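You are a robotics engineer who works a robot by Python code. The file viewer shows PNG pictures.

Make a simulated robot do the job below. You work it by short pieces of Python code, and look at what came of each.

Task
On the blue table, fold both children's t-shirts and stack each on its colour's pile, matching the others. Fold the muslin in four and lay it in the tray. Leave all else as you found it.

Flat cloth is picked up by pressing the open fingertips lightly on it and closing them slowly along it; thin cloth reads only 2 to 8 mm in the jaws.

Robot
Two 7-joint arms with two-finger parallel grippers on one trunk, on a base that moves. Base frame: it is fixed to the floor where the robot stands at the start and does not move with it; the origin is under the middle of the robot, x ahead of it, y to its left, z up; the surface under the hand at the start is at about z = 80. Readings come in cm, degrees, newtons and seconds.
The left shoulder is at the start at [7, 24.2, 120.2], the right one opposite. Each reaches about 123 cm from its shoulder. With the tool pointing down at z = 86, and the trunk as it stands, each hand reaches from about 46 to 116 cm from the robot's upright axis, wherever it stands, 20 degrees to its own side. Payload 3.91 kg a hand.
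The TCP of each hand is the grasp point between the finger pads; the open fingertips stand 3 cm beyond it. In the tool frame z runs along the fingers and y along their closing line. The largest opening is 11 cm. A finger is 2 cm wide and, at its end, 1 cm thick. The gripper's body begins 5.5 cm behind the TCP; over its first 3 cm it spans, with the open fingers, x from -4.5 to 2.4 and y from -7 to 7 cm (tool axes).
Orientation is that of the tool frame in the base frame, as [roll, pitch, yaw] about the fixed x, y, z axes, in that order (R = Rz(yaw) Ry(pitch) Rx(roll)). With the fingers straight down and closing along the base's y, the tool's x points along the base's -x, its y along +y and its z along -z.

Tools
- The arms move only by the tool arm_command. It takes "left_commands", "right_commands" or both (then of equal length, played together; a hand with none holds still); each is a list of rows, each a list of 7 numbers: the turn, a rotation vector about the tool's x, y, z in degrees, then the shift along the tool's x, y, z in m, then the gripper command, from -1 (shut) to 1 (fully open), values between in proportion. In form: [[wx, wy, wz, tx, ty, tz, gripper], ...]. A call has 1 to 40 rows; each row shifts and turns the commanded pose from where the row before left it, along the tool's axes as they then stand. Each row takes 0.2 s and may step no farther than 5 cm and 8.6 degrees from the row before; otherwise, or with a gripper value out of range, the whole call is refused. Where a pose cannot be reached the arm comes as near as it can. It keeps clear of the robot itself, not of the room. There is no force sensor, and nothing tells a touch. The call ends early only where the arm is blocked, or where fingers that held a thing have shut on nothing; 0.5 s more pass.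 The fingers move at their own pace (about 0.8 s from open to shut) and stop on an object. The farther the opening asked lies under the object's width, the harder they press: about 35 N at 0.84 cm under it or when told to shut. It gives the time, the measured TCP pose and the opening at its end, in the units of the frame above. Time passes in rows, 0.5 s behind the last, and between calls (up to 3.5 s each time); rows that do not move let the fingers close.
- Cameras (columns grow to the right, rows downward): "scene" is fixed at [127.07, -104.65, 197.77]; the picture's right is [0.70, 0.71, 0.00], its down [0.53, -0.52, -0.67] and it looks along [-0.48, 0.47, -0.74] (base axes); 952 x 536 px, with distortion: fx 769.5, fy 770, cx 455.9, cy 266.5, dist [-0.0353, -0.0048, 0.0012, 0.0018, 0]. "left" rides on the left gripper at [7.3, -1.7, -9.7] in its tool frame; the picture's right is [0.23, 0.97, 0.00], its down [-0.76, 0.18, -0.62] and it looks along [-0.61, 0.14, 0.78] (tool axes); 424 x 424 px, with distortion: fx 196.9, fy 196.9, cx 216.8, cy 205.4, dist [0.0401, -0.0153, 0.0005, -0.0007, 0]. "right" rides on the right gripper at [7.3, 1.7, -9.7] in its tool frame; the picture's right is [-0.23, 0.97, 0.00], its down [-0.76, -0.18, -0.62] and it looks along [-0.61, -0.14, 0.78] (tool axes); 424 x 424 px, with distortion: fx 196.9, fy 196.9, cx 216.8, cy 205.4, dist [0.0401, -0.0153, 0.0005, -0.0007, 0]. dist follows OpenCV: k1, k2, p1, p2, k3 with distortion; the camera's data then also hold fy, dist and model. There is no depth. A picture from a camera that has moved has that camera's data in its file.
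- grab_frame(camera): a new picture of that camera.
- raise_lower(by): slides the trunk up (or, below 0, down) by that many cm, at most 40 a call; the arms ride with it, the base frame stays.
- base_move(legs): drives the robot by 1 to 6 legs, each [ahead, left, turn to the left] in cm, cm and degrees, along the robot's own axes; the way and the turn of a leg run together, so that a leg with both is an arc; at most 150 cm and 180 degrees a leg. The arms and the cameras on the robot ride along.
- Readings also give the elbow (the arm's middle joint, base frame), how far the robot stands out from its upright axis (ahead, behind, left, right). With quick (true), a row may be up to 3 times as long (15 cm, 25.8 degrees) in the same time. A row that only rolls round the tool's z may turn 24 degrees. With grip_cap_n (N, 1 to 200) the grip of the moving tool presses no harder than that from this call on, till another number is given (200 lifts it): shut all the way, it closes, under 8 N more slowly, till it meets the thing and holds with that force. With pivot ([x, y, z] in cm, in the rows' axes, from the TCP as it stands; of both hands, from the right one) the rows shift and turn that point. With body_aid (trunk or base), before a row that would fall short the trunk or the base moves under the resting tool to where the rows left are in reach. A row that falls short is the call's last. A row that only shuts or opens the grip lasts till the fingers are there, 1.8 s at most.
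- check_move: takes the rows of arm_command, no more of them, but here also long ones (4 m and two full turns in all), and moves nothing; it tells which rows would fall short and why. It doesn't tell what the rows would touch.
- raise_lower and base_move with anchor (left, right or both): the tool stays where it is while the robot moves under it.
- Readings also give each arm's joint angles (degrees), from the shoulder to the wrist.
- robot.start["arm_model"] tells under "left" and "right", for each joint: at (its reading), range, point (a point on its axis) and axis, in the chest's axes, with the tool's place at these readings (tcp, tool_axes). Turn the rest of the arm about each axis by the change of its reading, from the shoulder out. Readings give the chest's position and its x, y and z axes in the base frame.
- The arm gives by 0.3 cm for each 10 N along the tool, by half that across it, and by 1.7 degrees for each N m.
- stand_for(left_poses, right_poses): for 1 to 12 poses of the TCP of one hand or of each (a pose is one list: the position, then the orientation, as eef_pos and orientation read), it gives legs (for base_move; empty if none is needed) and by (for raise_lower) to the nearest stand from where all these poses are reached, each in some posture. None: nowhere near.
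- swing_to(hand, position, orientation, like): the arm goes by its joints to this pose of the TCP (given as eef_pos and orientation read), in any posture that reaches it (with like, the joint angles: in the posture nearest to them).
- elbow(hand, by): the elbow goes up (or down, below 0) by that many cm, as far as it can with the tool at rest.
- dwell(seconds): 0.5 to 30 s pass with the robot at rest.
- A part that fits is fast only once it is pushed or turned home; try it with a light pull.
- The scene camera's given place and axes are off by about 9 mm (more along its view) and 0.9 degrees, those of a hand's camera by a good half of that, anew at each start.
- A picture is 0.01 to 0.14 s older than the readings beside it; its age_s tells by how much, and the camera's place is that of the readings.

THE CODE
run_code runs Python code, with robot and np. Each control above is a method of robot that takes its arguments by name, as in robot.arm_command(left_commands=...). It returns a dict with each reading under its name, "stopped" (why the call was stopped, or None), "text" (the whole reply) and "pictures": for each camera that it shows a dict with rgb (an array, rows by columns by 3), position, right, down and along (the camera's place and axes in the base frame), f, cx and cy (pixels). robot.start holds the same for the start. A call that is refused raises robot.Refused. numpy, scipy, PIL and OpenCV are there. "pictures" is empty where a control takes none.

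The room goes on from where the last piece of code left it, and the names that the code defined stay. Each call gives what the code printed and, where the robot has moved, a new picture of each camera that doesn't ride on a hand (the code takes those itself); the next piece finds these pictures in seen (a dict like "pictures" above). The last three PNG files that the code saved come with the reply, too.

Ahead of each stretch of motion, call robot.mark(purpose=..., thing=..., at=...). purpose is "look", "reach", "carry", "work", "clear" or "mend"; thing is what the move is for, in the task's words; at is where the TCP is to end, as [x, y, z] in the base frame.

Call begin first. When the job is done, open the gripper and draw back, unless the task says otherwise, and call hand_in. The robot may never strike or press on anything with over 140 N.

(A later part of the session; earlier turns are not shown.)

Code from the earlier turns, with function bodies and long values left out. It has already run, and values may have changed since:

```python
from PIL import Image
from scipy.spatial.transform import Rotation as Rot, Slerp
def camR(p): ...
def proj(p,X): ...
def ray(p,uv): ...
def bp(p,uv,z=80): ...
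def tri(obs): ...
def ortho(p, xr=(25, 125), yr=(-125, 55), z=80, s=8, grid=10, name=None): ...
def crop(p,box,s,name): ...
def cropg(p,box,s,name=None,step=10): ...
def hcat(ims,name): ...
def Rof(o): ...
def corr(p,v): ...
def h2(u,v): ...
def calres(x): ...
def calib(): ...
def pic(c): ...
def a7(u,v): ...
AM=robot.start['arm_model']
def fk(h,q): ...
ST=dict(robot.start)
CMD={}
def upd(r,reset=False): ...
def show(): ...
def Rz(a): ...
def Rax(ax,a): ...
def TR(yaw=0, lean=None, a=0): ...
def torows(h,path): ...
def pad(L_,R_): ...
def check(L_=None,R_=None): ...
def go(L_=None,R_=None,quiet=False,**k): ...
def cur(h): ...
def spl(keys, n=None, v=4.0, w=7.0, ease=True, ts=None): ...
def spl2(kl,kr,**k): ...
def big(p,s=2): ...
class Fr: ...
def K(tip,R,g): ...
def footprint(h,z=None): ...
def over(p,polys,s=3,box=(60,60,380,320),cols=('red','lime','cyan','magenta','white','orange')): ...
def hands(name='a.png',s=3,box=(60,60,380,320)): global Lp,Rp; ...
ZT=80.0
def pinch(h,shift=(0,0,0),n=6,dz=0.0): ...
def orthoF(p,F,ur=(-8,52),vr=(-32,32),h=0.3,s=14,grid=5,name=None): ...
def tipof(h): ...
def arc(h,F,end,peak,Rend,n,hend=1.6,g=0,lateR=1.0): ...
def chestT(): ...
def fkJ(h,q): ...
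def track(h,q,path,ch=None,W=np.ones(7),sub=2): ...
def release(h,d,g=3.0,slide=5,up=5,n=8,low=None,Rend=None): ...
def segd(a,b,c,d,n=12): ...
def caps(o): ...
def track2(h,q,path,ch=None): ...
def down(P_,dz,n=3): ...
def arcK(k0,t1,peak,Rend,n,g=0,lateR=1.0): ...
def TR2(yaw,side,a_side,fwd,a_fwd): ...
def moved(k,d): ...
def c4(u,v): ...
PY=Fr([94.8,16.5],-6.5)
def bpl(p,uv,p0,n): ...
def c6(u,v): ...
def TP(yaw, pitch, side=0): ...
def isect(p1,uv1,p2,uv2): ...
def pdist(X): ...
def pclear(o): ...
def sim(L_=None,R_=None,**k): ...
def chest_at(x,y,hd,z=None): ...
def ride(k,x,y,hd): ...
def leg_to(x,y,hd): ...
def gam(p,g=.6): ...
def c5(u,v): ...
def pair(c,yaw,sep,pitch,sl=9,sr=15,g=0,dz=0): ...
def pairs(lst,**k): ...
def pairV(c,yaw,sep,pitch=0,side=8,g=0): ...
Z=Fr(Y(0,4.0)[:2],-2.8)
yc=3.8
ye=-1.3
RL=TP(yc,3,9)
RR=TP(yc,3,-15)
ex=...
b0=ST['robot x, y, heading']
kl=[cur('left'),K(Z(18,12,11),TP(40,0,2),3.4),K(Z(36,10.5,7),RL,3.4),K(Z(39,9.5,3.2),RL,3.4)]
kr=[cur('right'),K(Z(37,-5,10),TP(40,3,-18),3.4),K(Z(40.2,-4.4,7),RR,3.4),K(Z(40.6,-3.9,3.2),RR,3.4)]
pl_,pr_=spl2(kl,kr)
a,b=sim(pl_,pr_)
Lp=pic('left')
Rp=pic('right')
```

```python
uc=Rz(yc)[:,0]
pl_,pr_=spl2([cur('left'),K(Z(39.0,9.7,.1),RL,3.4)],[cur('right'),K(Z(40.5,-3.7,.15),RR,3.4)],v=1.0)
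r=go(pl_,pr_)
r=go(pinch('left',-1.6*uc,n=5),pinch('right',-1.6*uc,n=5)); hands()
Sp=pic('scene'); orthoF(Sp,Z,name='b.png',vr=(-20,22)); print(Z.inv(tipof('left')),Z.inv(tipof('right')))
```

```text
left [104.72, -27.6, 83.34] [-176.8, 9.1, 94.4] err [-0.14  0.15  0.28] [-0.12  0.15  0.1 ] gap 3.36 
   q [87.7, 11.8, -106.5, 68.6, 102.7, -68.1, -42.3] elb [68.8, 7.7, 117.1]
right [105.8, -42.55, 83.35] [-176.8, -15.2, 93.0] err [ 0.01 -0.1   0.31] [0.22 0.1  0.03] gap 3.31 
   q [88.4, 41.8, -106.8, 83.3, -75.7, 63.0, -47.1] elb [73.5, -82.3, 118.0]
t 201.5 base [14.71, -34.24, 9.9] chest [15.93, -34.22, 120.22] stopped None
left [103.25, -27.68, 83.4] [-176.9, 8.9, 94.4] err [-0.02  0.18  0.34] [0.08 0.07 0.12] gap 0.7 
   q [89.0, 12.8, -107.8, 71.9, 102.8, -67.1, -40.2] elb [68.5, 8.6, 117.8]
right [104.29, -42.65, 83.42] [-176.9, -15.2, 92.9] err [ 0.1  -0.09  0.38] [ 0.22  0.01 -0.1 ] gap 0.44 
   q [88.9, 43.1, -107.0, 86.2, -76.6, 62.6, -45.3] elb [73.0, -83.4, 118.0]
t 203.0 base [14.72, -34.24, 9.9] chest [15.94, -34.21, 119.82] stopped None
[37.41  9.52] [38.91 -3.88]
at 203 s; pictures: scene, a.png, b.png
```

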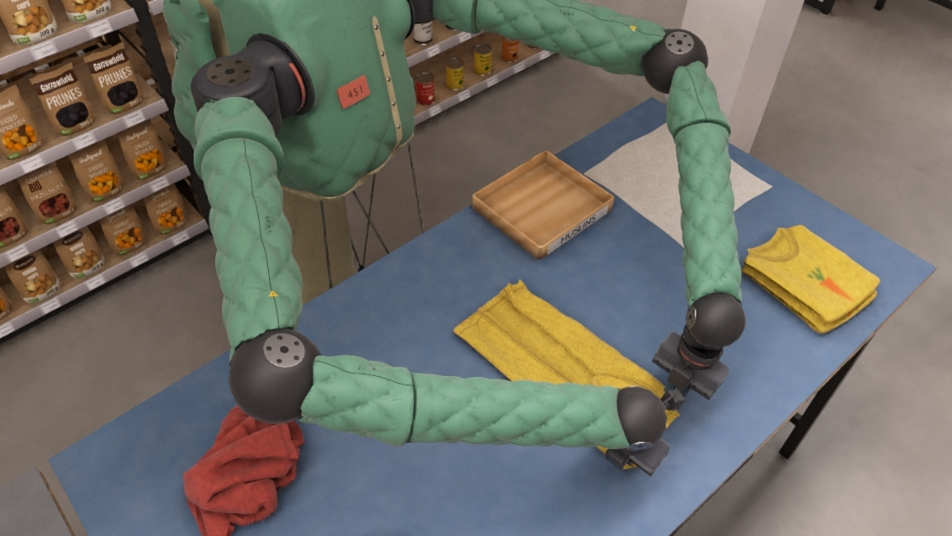

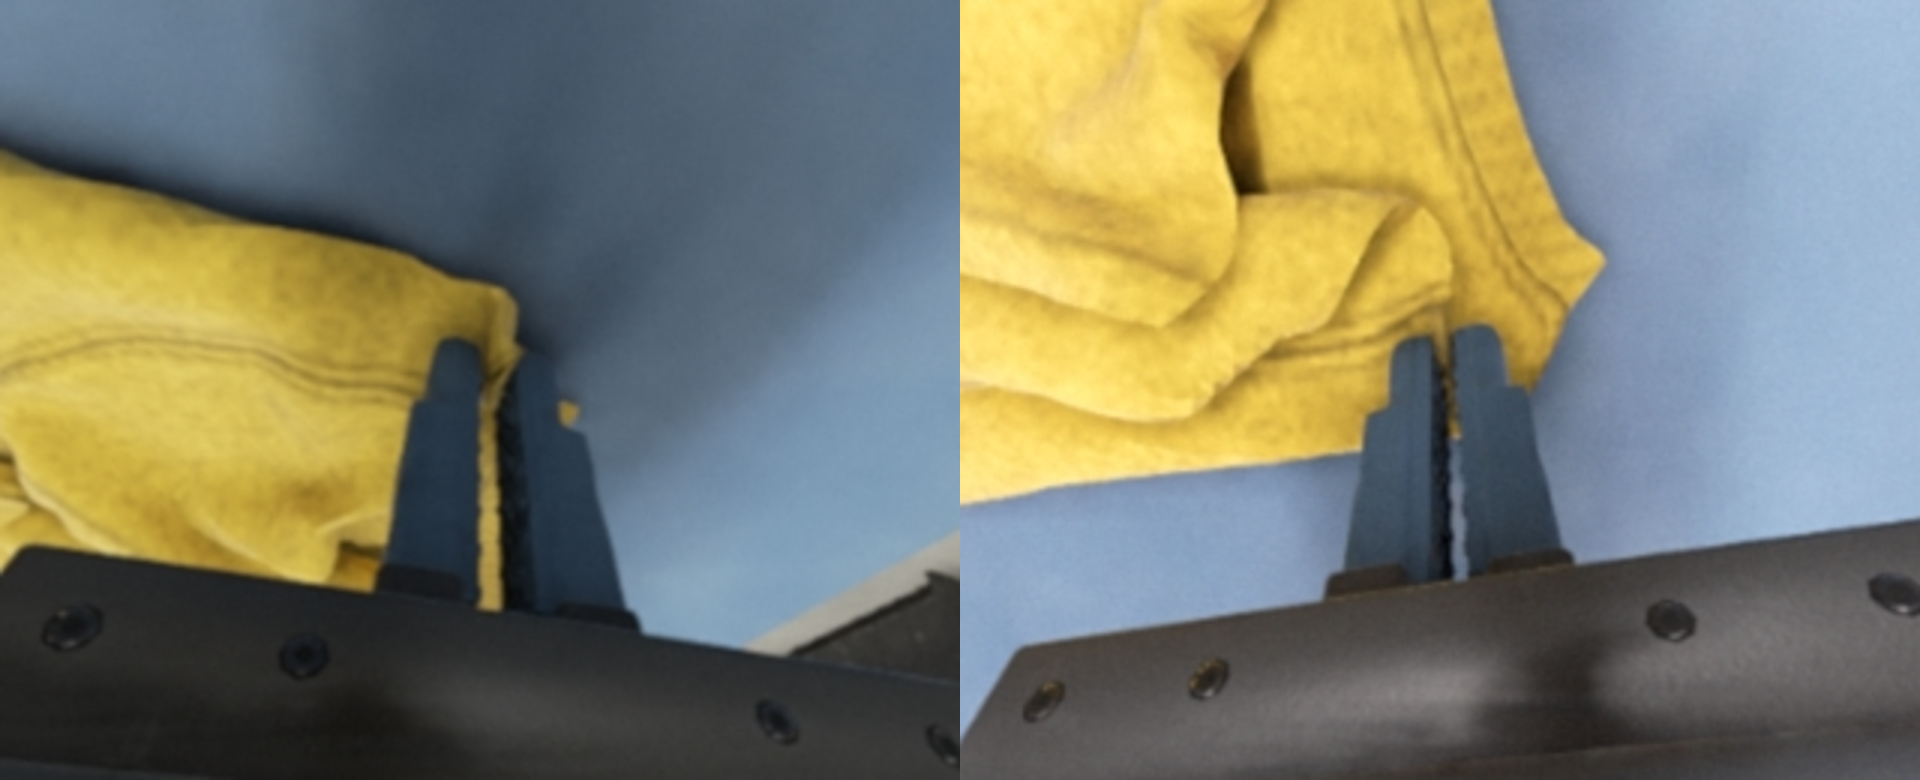

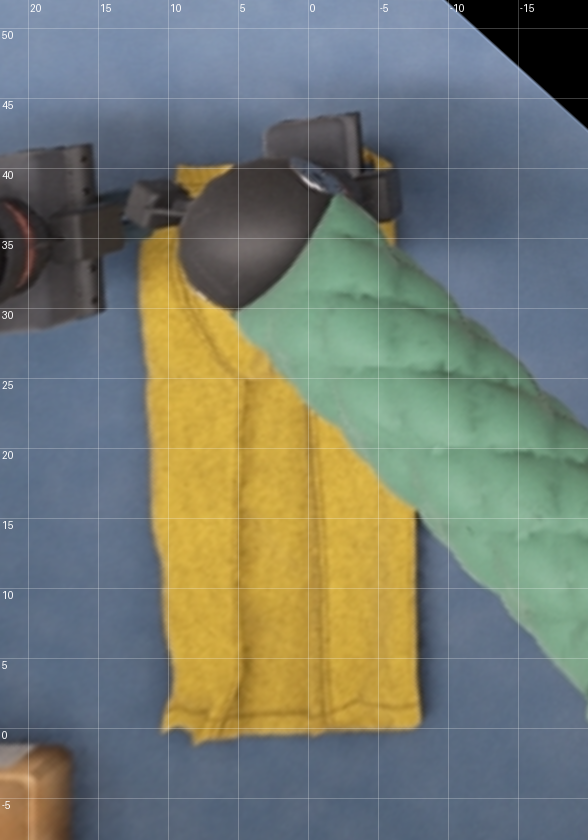

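```python
tl=tipof('left');tr_=tipof('right'); d=Rz(0)[:,0]
kl=[cur('left'),K(tl+d*4+[0,0,1.6],RL,0),K(tl+d*8.3+[0,0,3.5],RL,0)]
kr=[cur('right'),K(tr_+d*4+[0,0,1.6],RR,0),K(tr_+d*8.0+[0,0,3.5],RR,0)]
pl_,pr_=spl2(kl,kr,v=2.5)
robot.mark(purpose='work',thing='yellow t-shirt (fold in half)',at=list(Z(12,7.6,5)))
r=go(pl_,pr_); hands()
Sp=pic('scene'); hcat([orthoF(Sp,Z,vr=(-20,22),ur=(-2,55)),crop(Sp,(580,340,760,536),4,'c.png') or Image.open('c.png')],'b.png'); print(Z.inv(tipof('left')),Z.inv(tipof('right')))
```

```text
left [111.41, -27.73, 86.56] [-176.8, 8.9, 94.4] err [-0.16  0.13  0.  ] [0.08 0.17 0.1 ] gap 0.65 
   q [88.3, 6.0, -105.0, 54.6, 106.3, -72.6, -50.2] elb [70.2, 2.4, 117.6]
right [112.16, -42.69, 86.58] [-177.1, -14.9, 93.0] err [-0.03 -0.13  0.04] [-0.07 -0.2  -0.05] gap 0.21 
   q [89.2, 38.0, -104.5, 73.3, -72.7, 67.6, -52.9] elb [75.2, -79.0, 118.6]
t 205.2 base [14.72, -34.24, 9.9] chest [16.16, -34.22, 120.07] stopped None
[45.7   9.92] [46.9  -3.49]
at 205 s; pictures: scene, a.png, c.png, b.png
```

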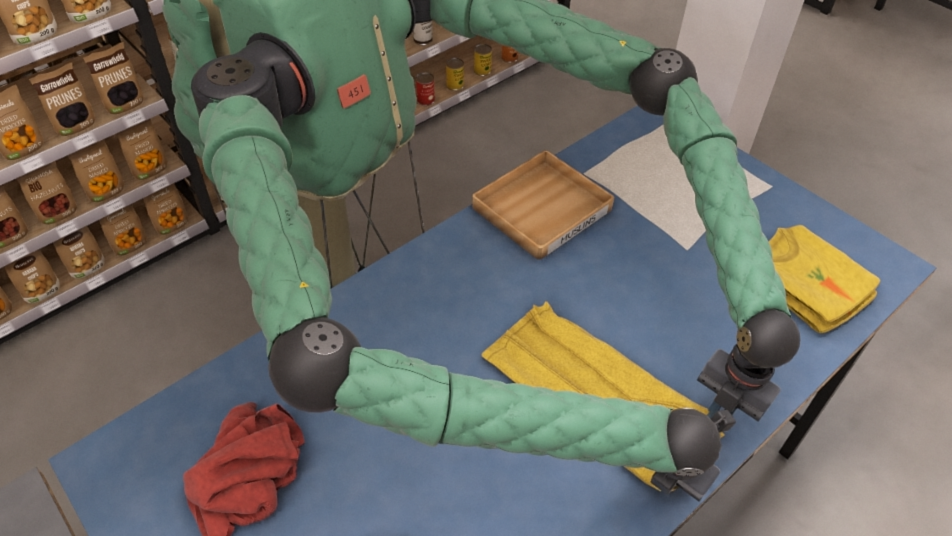

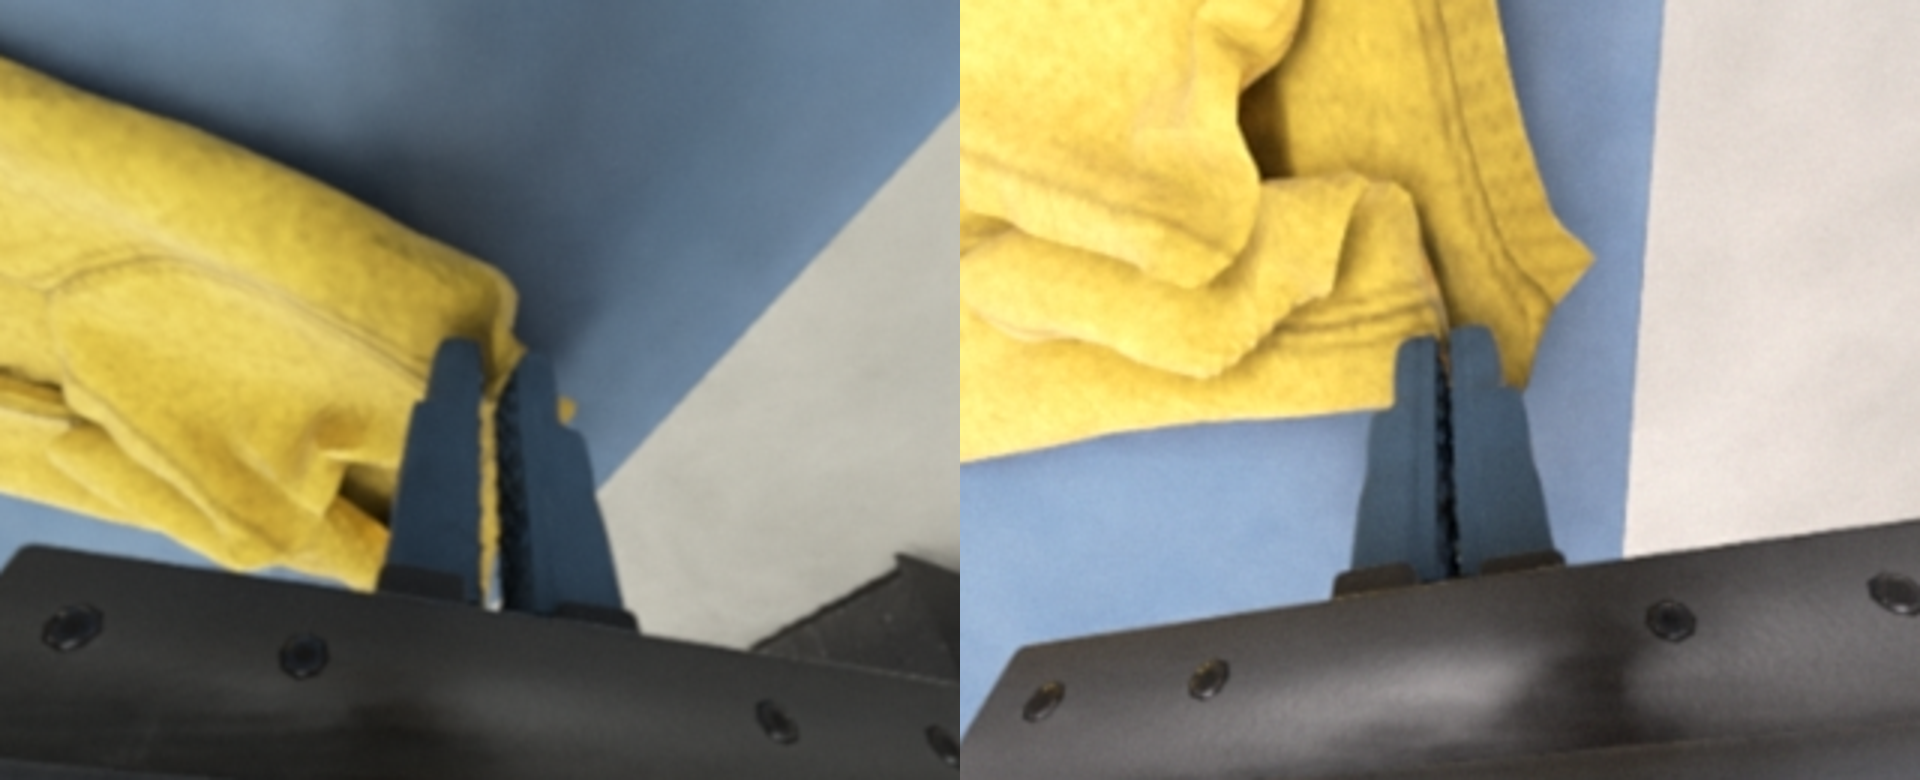

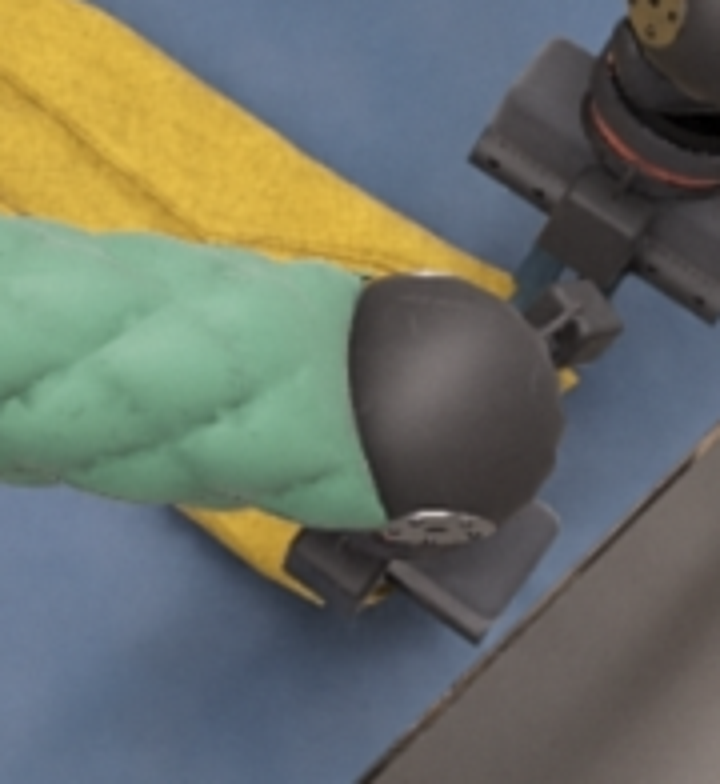

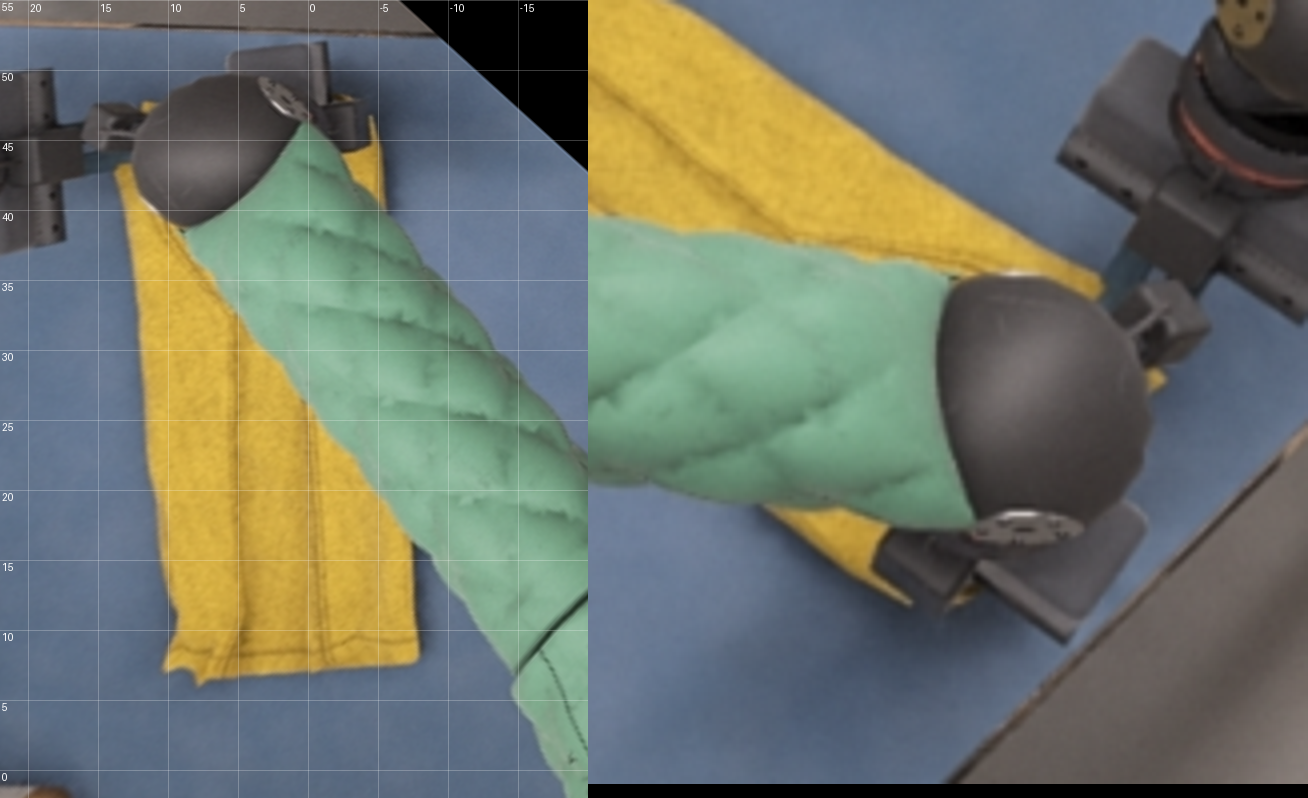

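```python
ye=-0.5; pe=-36
al=arcK(cur('left'),Z(11.3,8.1,2.8),12,TP(ye,pe,9),20,lateR=1.0)
ar=arcK(cur('right'),Z(12.0,-5.3,2.8),12,TP(ye,pe,-15),20,lateR=1.0)
a2,b2=sim(ex(al,9),ex(ar,-15)); check(al,ar)
r=go(al[:11],ar[:11]); hands(box=(0,0,424,320),s=2)
Sp=pic('scene'); crop(Sp,(440,230,740,530),3,'c.png')
```

```text
min clearance 3.2 (parts 2,4) at row 20
L elbow min z 117.0 at [ 70.83   1.41 117.04] end [ 62.14  21.03 128.28] miss 0.0 
   qmin [  88.    5. -121.   52.   31.  -73.  -52.] qmax [ 105.   27. -105.  133.  106.  -56.   22.] qend [ 102.   27. -118.  130.   67.  -59.    8.]
R elbow min z 108.7 at [ 61.16 -96.46 108.74] end [ 61.93 -96.83 113.37] miss 0.0 
   qmin [  69.   37. -116.   72. -158.   58.  -54.] qmax [102.  61. -96. 144. -72.  73.  15.] qend [  77.   61.  -96.  142. -122.   70.    3.]
pillar clearance 17.9 at row 25
left 20 rows; max step 0.044 3.1
right 20 rows; max step 0.045 3.1
every row is in reach
left [88.72, -27.78, 97.62] [160.3, 8.7, 88.4] err [-0.24  0.18  0.1 ] [0.14 0.14 0.12] gap 0.63 
   q [104.4, 25.0, -111.4, 109.8, 78.7, -57.6, -10.8] elb [62.3, 18.9, 131.4]
right [89.06, -42.73, 97.63] [159.8, -13.8, 96.4] err [-0.18 -0.09  0.15] [ 0.05  0.01 -0.03] gap 0.21 
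   q [102.7, 56.3, -110.5, 122.0, -105.8, 58.6, -13.4] elb [65.1, -93.6, 126.1]
t 208.7 base [14.71, -34.24, 9.9] chest [15.82, -34.22, 120.03] stopped None
at 209 s; pictures: scene, a.png, c.png
```

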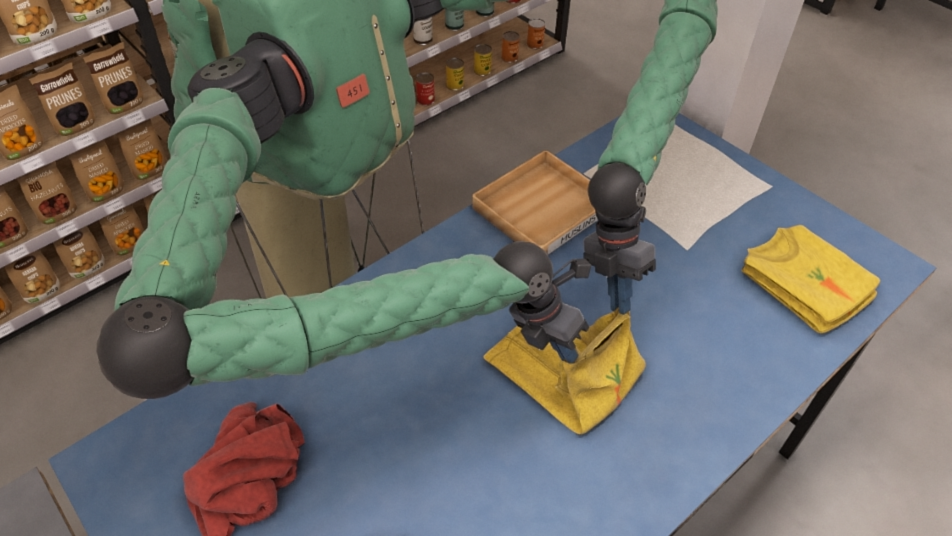

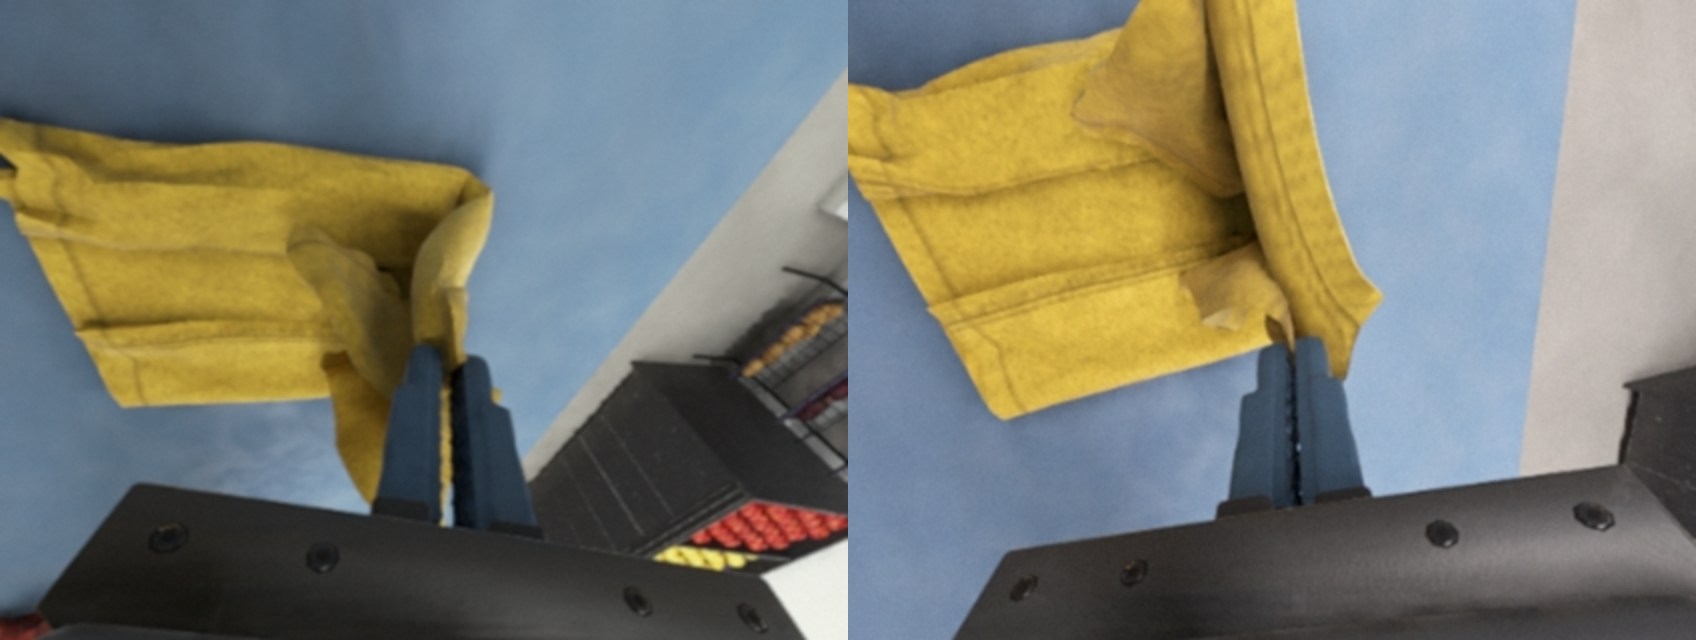

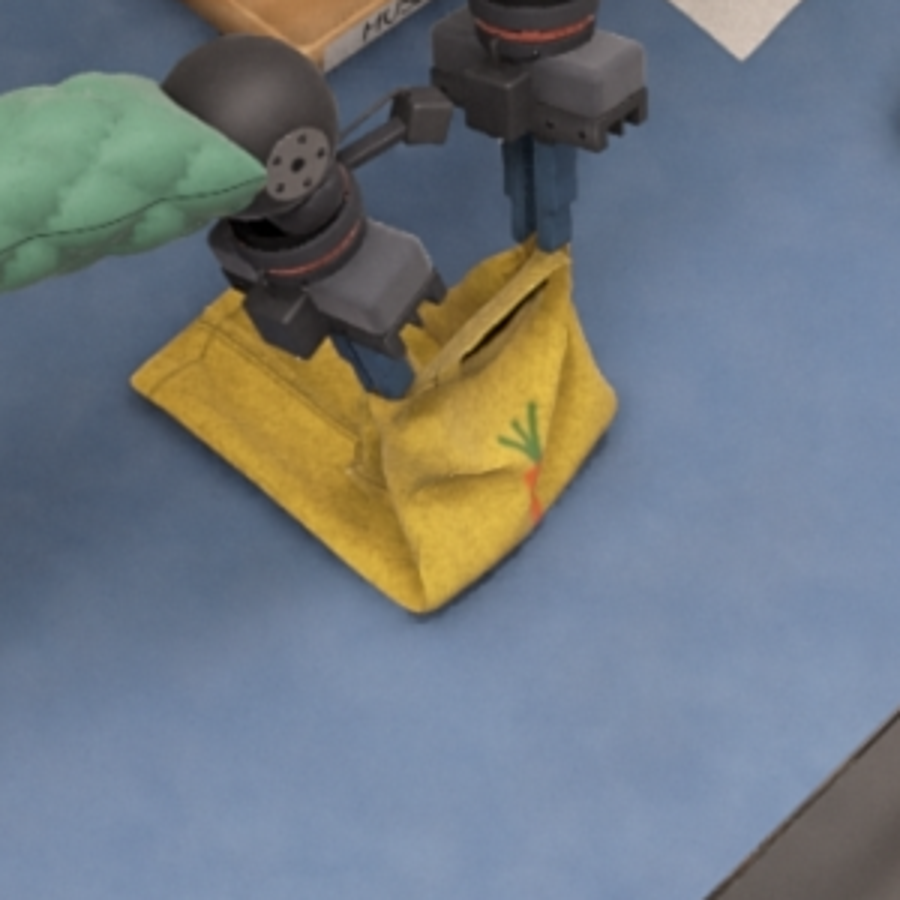

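```python
X,e=tri([(Rp,h2(1185-848,280)),(Lp,h2(325,355))]); print('sleeve tip',Z.inv(X),X[2],e)
r=go(al[11:],ar[11:]); hands(box=(0,0,424,320),s=2)
Sp=pic('scene'); crop(Sp,(440,230,740,480),3,'c.png'); hcat([orthoF(p,Z,ur=(0,35),vr=(-14,16),s=20,h=1.5) for p in (Sp,Lp,Rp)],'b.png')
```

```text
sleeve tip [22.19 -1.69] 82.13394944212351 [np.float64(0.018985938640580964), np.float64(0.018985938640573265)]
left [75.14, -27.84, 85.19] [143.8, 7.2, 84.3] err [-0.12  0.15 -0.01] [0.08 0.13 0.1 ] gap 0.63 
   q [93.7, 26.9, -119.0, 128.2, 33.9, -64.6, 17.7] elb [62.5, 20.8, 121.5]
right [75.38, -42.7, 85.06] [142.9, -12.1, 98.3] err [ 0.05 -0.05 -0.08] [ 0.03 -0.14 -0.18] gap 0.21 
   q [86.8, 57.9, -116.4, 138.8, -155.2, 64.9, 16.2] elb [64.3, -94.8, 116.7]
t 212.3 base [14.71, -34.24, 9.9] chest [15.7, -34.21, 120.07] stopped None
at 215 s; pictures: scene, a.png, c.png, b.png
```

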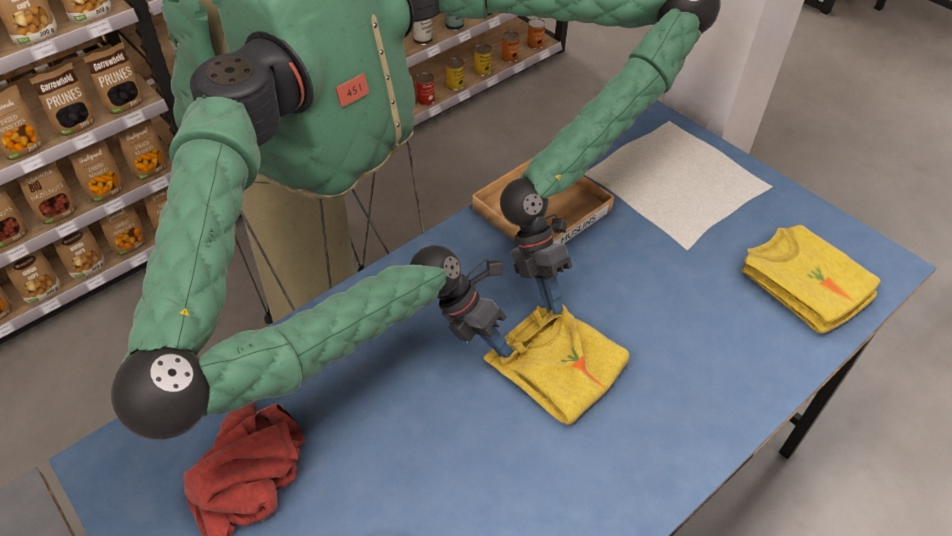

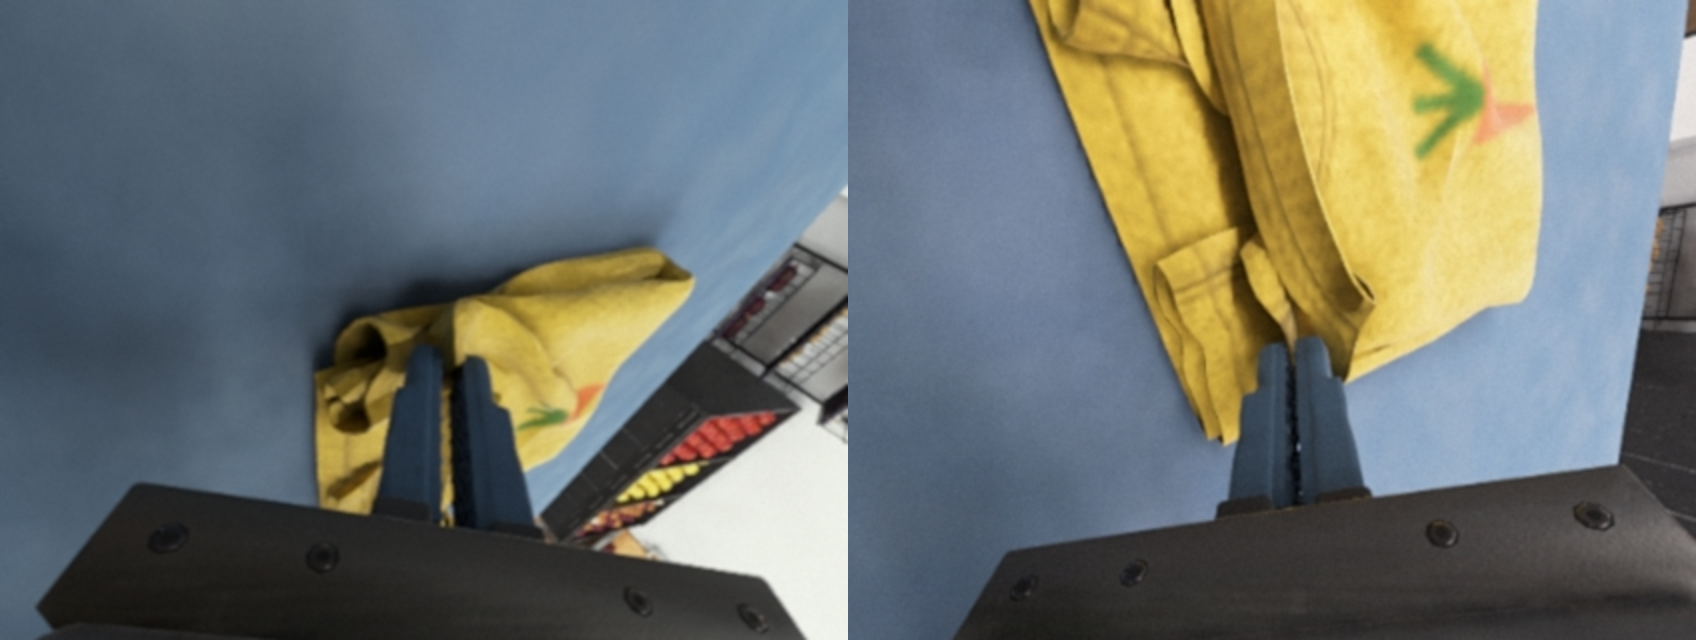

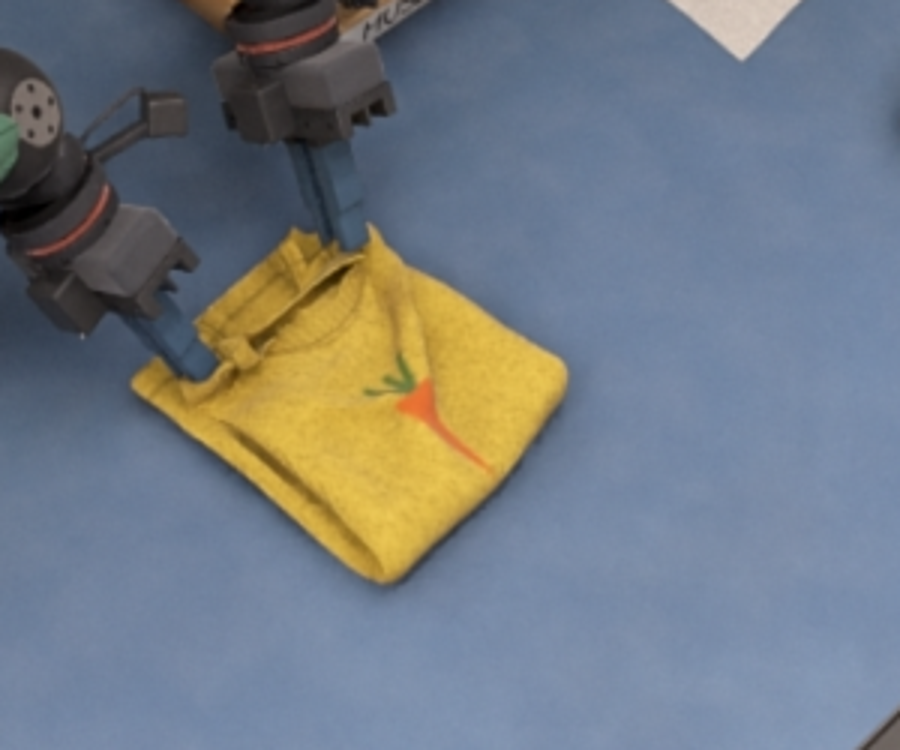

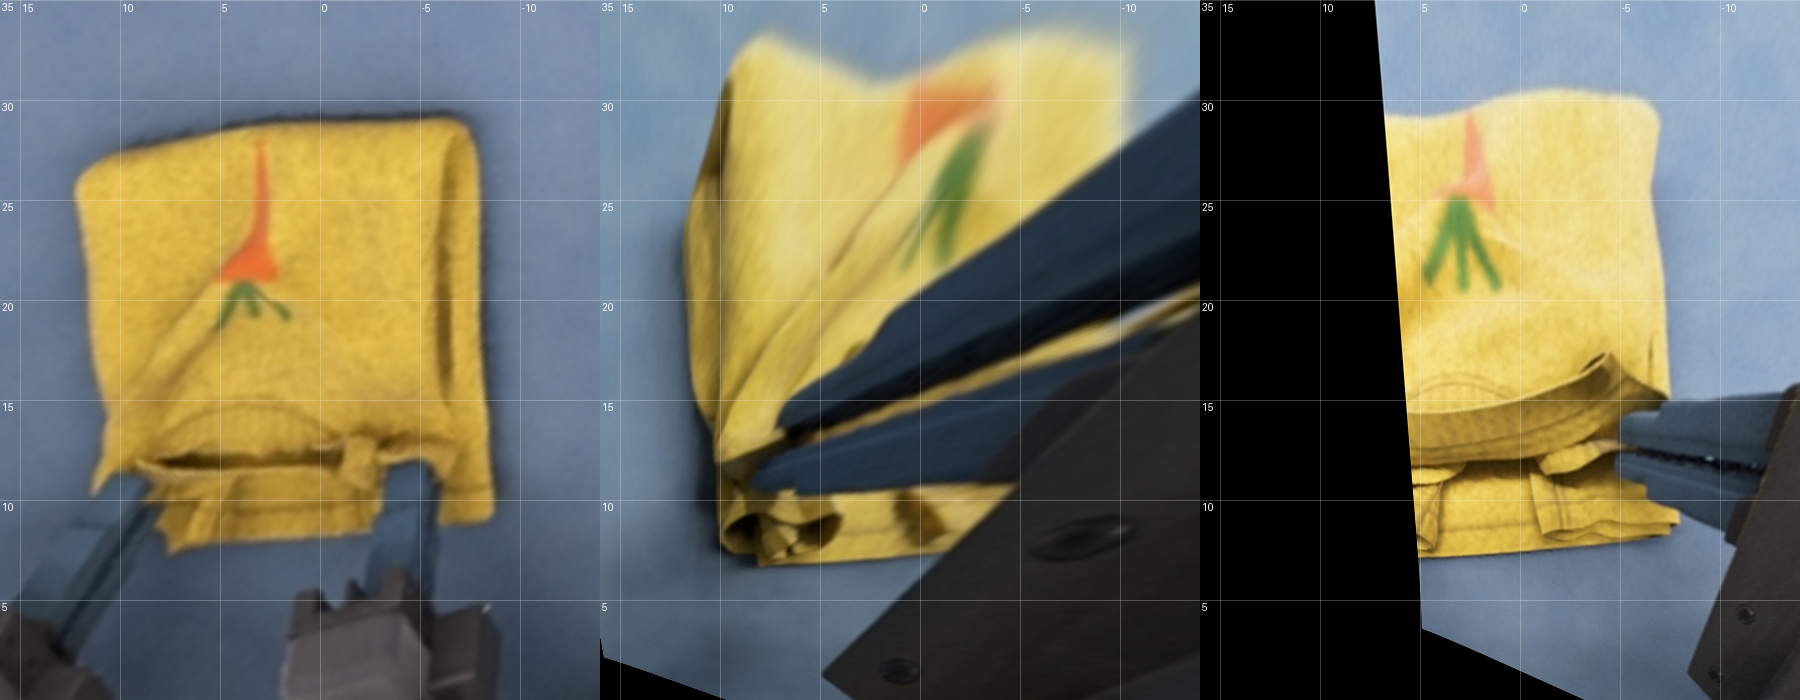

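```python
hcat([cropg(gam(Rp,1.3),(150,0,360,240),4,step=20),cropg(Sp,(475,290,640,430),7,step=10)],'a.png')
def c3(u,v): return (440+(u+.5)/3-.5,230+(v+.5)/3-.5)
for nm,obs in [('green root',[(Rp,h2(1478-848,100)),(Sp,c3(410,390)),(Lp,h2(565,415))]),('green L tip',[(Rp,h2(1420-848,48)),(Sp,c3(400,355))]),('green R tip',[(Rp,h2(1420-848,155)),(Sp,c3(366,393))]),('carrot R',[(Rp,h2(1478-848,145)),(Sp,c3(396,407))]),('collar tip R',[(Rp,h2(1374-848,297)),(Sp,c3(222,345))])]:
    X,e=tri(obs); print(nm,Z.inv(X),X[2]-80,e)
```

```text
green root [21.74  2.4 ] 3.639031622412787 [np.float64(0.1471422627664776), np.float64(0.07063839052461982), np.float64(0.1126071615944791)]
green L tip [19.32  4.16] 2.983531913469065 [np.float64(0.12237690495525039), np.float64(0.12237690495524045)]
green R tip [19.62  0.95] 2.5027085031101564 [np.float64(0.06557868961962766), np.float64(0.06557868961961567)]
carrot R [21.88  0.92] 3.496245924600231 [np.float64(0.1032681785019187), np.float64(0.10326817850192681)]
collar tip R [13.01 -3.91] 5.578388109056149 [np.float64(0.6881606652791207), np.float64(0.6881606652791171)]
at 215 s; pictures: a.png
```

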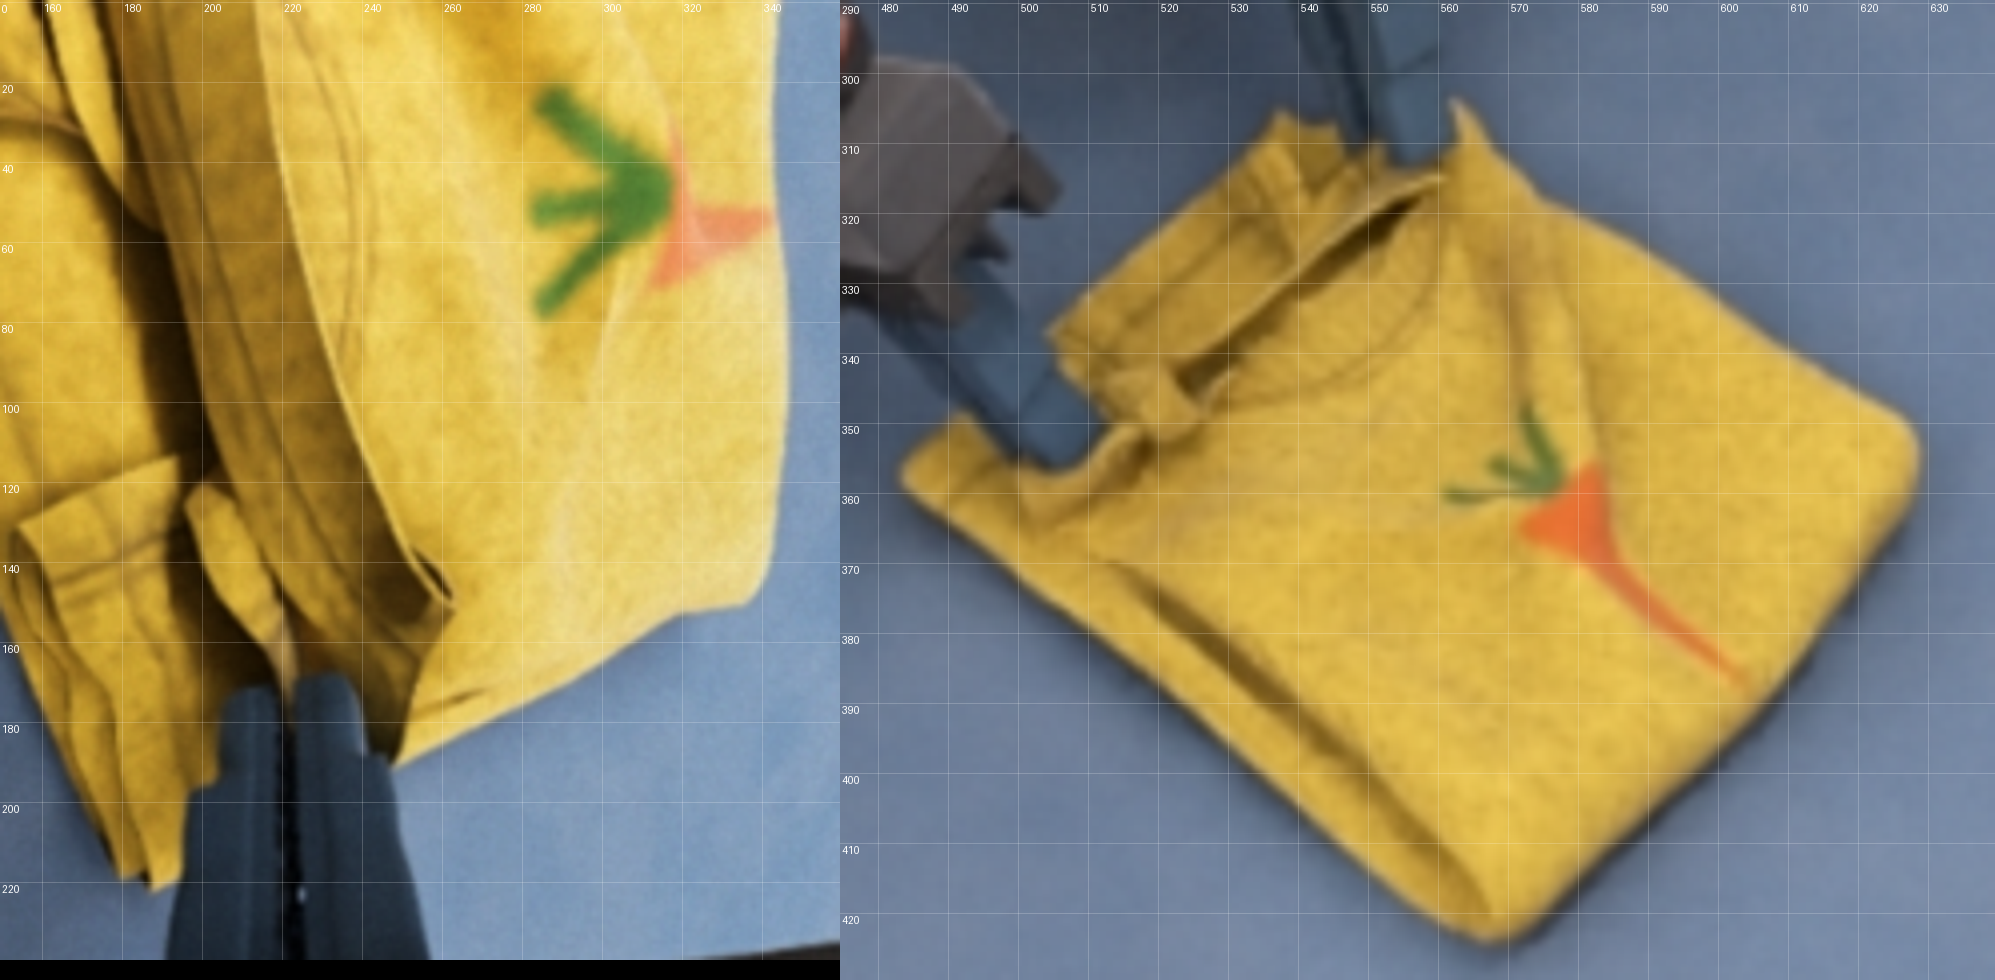

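```python
def rel2(h,pull,R1,g,f,slide,up,Rend,hh):
    t=tipof(h); t0=t-Z.u*pull; t0[2]=ZT+hh
    yv=R1[:,1]*np.sign(R1[2,1]); t1=t0+yv*(g-.4)/2*f
    out=[K((t+t0)/2,Slerp([0,1],Rot.from_matrix([CMD[h][1],R1]))(.5).as_matrix(),0),K(t0,R1,0),K((t0+t1)/2,R1,g*.7),K(t1,R1,g),K(t1,R1,g)]
    return out+spl([K(t1,R1,g),K(t1-Z.u*slide,R1,g),K(t1-Z.u*(slide+1)+[0,0,up],Rend,g)],n=7)
pl_=rel2('left',1.2,TP(ye,-39,9),2.2,.3,4.0,6,TP(ye,-18,9),2.7); pr_=rel2('right',1.3,TP(ye,-37,-15),1.7,-.6,3.5,6,TP(ye,-18,-15),2.9)
a,b=sim(pl_,pr_); check(pl_,pr_)
```

```text
min clearance 3.2 (parts 2,4) at row 11
L elbow min z 119.6 at [ 62.38  21.1  119.63] end [ 61.27  21.66 128.23] miss 0.0 
   qmin [  92.   26. -120.  128.   27.  -70.    8.] qmax [ 101.   28. -115.  133.   64.  -61.   22.] qend [ 101.   28. -115.  130.   64.  -61.    8.]
R elbow min z 101.6 at [ 56.51 -97.2  101.6 ] end [ 59.09 -96.95 106.05] miss 0.0 
   qmin [  50.   59. -110.  138. -159.   66.   -3.] qmax [  80.   61.  -74.  143. -125.   79.   13.] qend [  59.   61.  -74.  142. -125.   79.   -3.]
pillar clearance 17.3 at row 11
left 12 rows; max step 0.025 4.9
right 12 rows; max step 0.022 4.4
every row is in reach
at 215 s; pictures: scene
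```

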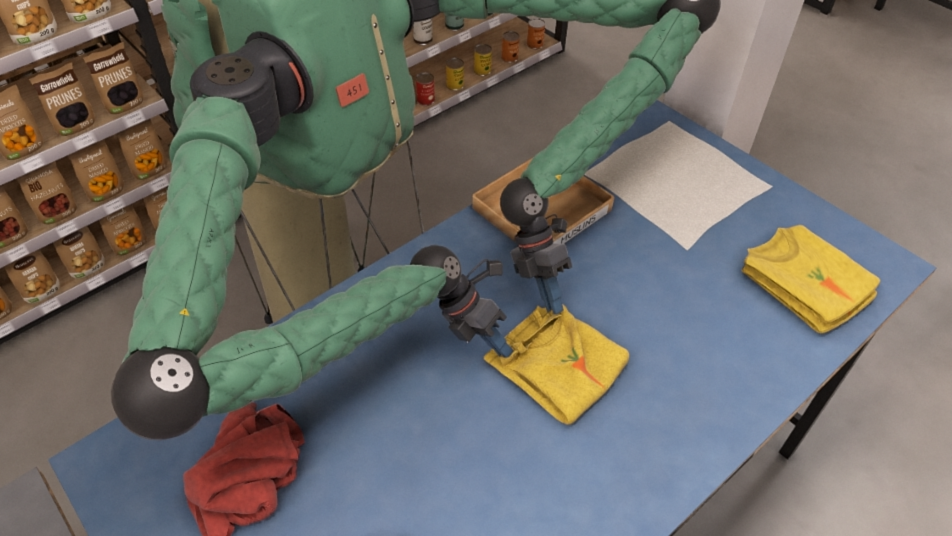

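```python
robot.mark(purpose='clear',thing='yellow t-shirt (let go of the collar end)',at=list(pl_[-1][0]))
r=go(pl_,pr_); hands(box=(0,0,424,320),s=2)
Sp=pic('scene'); cropg(Sp,(465,280,645,435),6,name='c.png',step=20); hcat([orthoF(p,Z,ur=(0,35),vr=(-14,16),s=20,h=1.8) for p in (Sp,Lp,Rp)],'b.png')
```

```text
left [69.95, -27.43, 91.71] [161.6, 8.7, 86.8] err [-0.15  0.27  0.02] [-0.15 -0.18  0.13] gap 2.22 
   q [101.8, 28.8, -115.2, 131.8, 63.3, -61.2, 9.0] elb [60.8, 22.1, 128.5]
right [69.98, -42.45, 91.36] [161.4, -14.2, 94.1] err [-0.05 -0.08 -0.06] [-0.05 -0.01 -0.14] gap 1.71 
   q [95.6, 59.6, -113.2, 143.0, -124.5, 64.3, 9.8] elb [63.4, -95.8, 121.6]
t 218.8 base [14.71, -34.24, 9.9] chest [15.67, -34.21, 119.97] stopped None
at 219 s; pictures: scene, a.png, c.png, b.png
```

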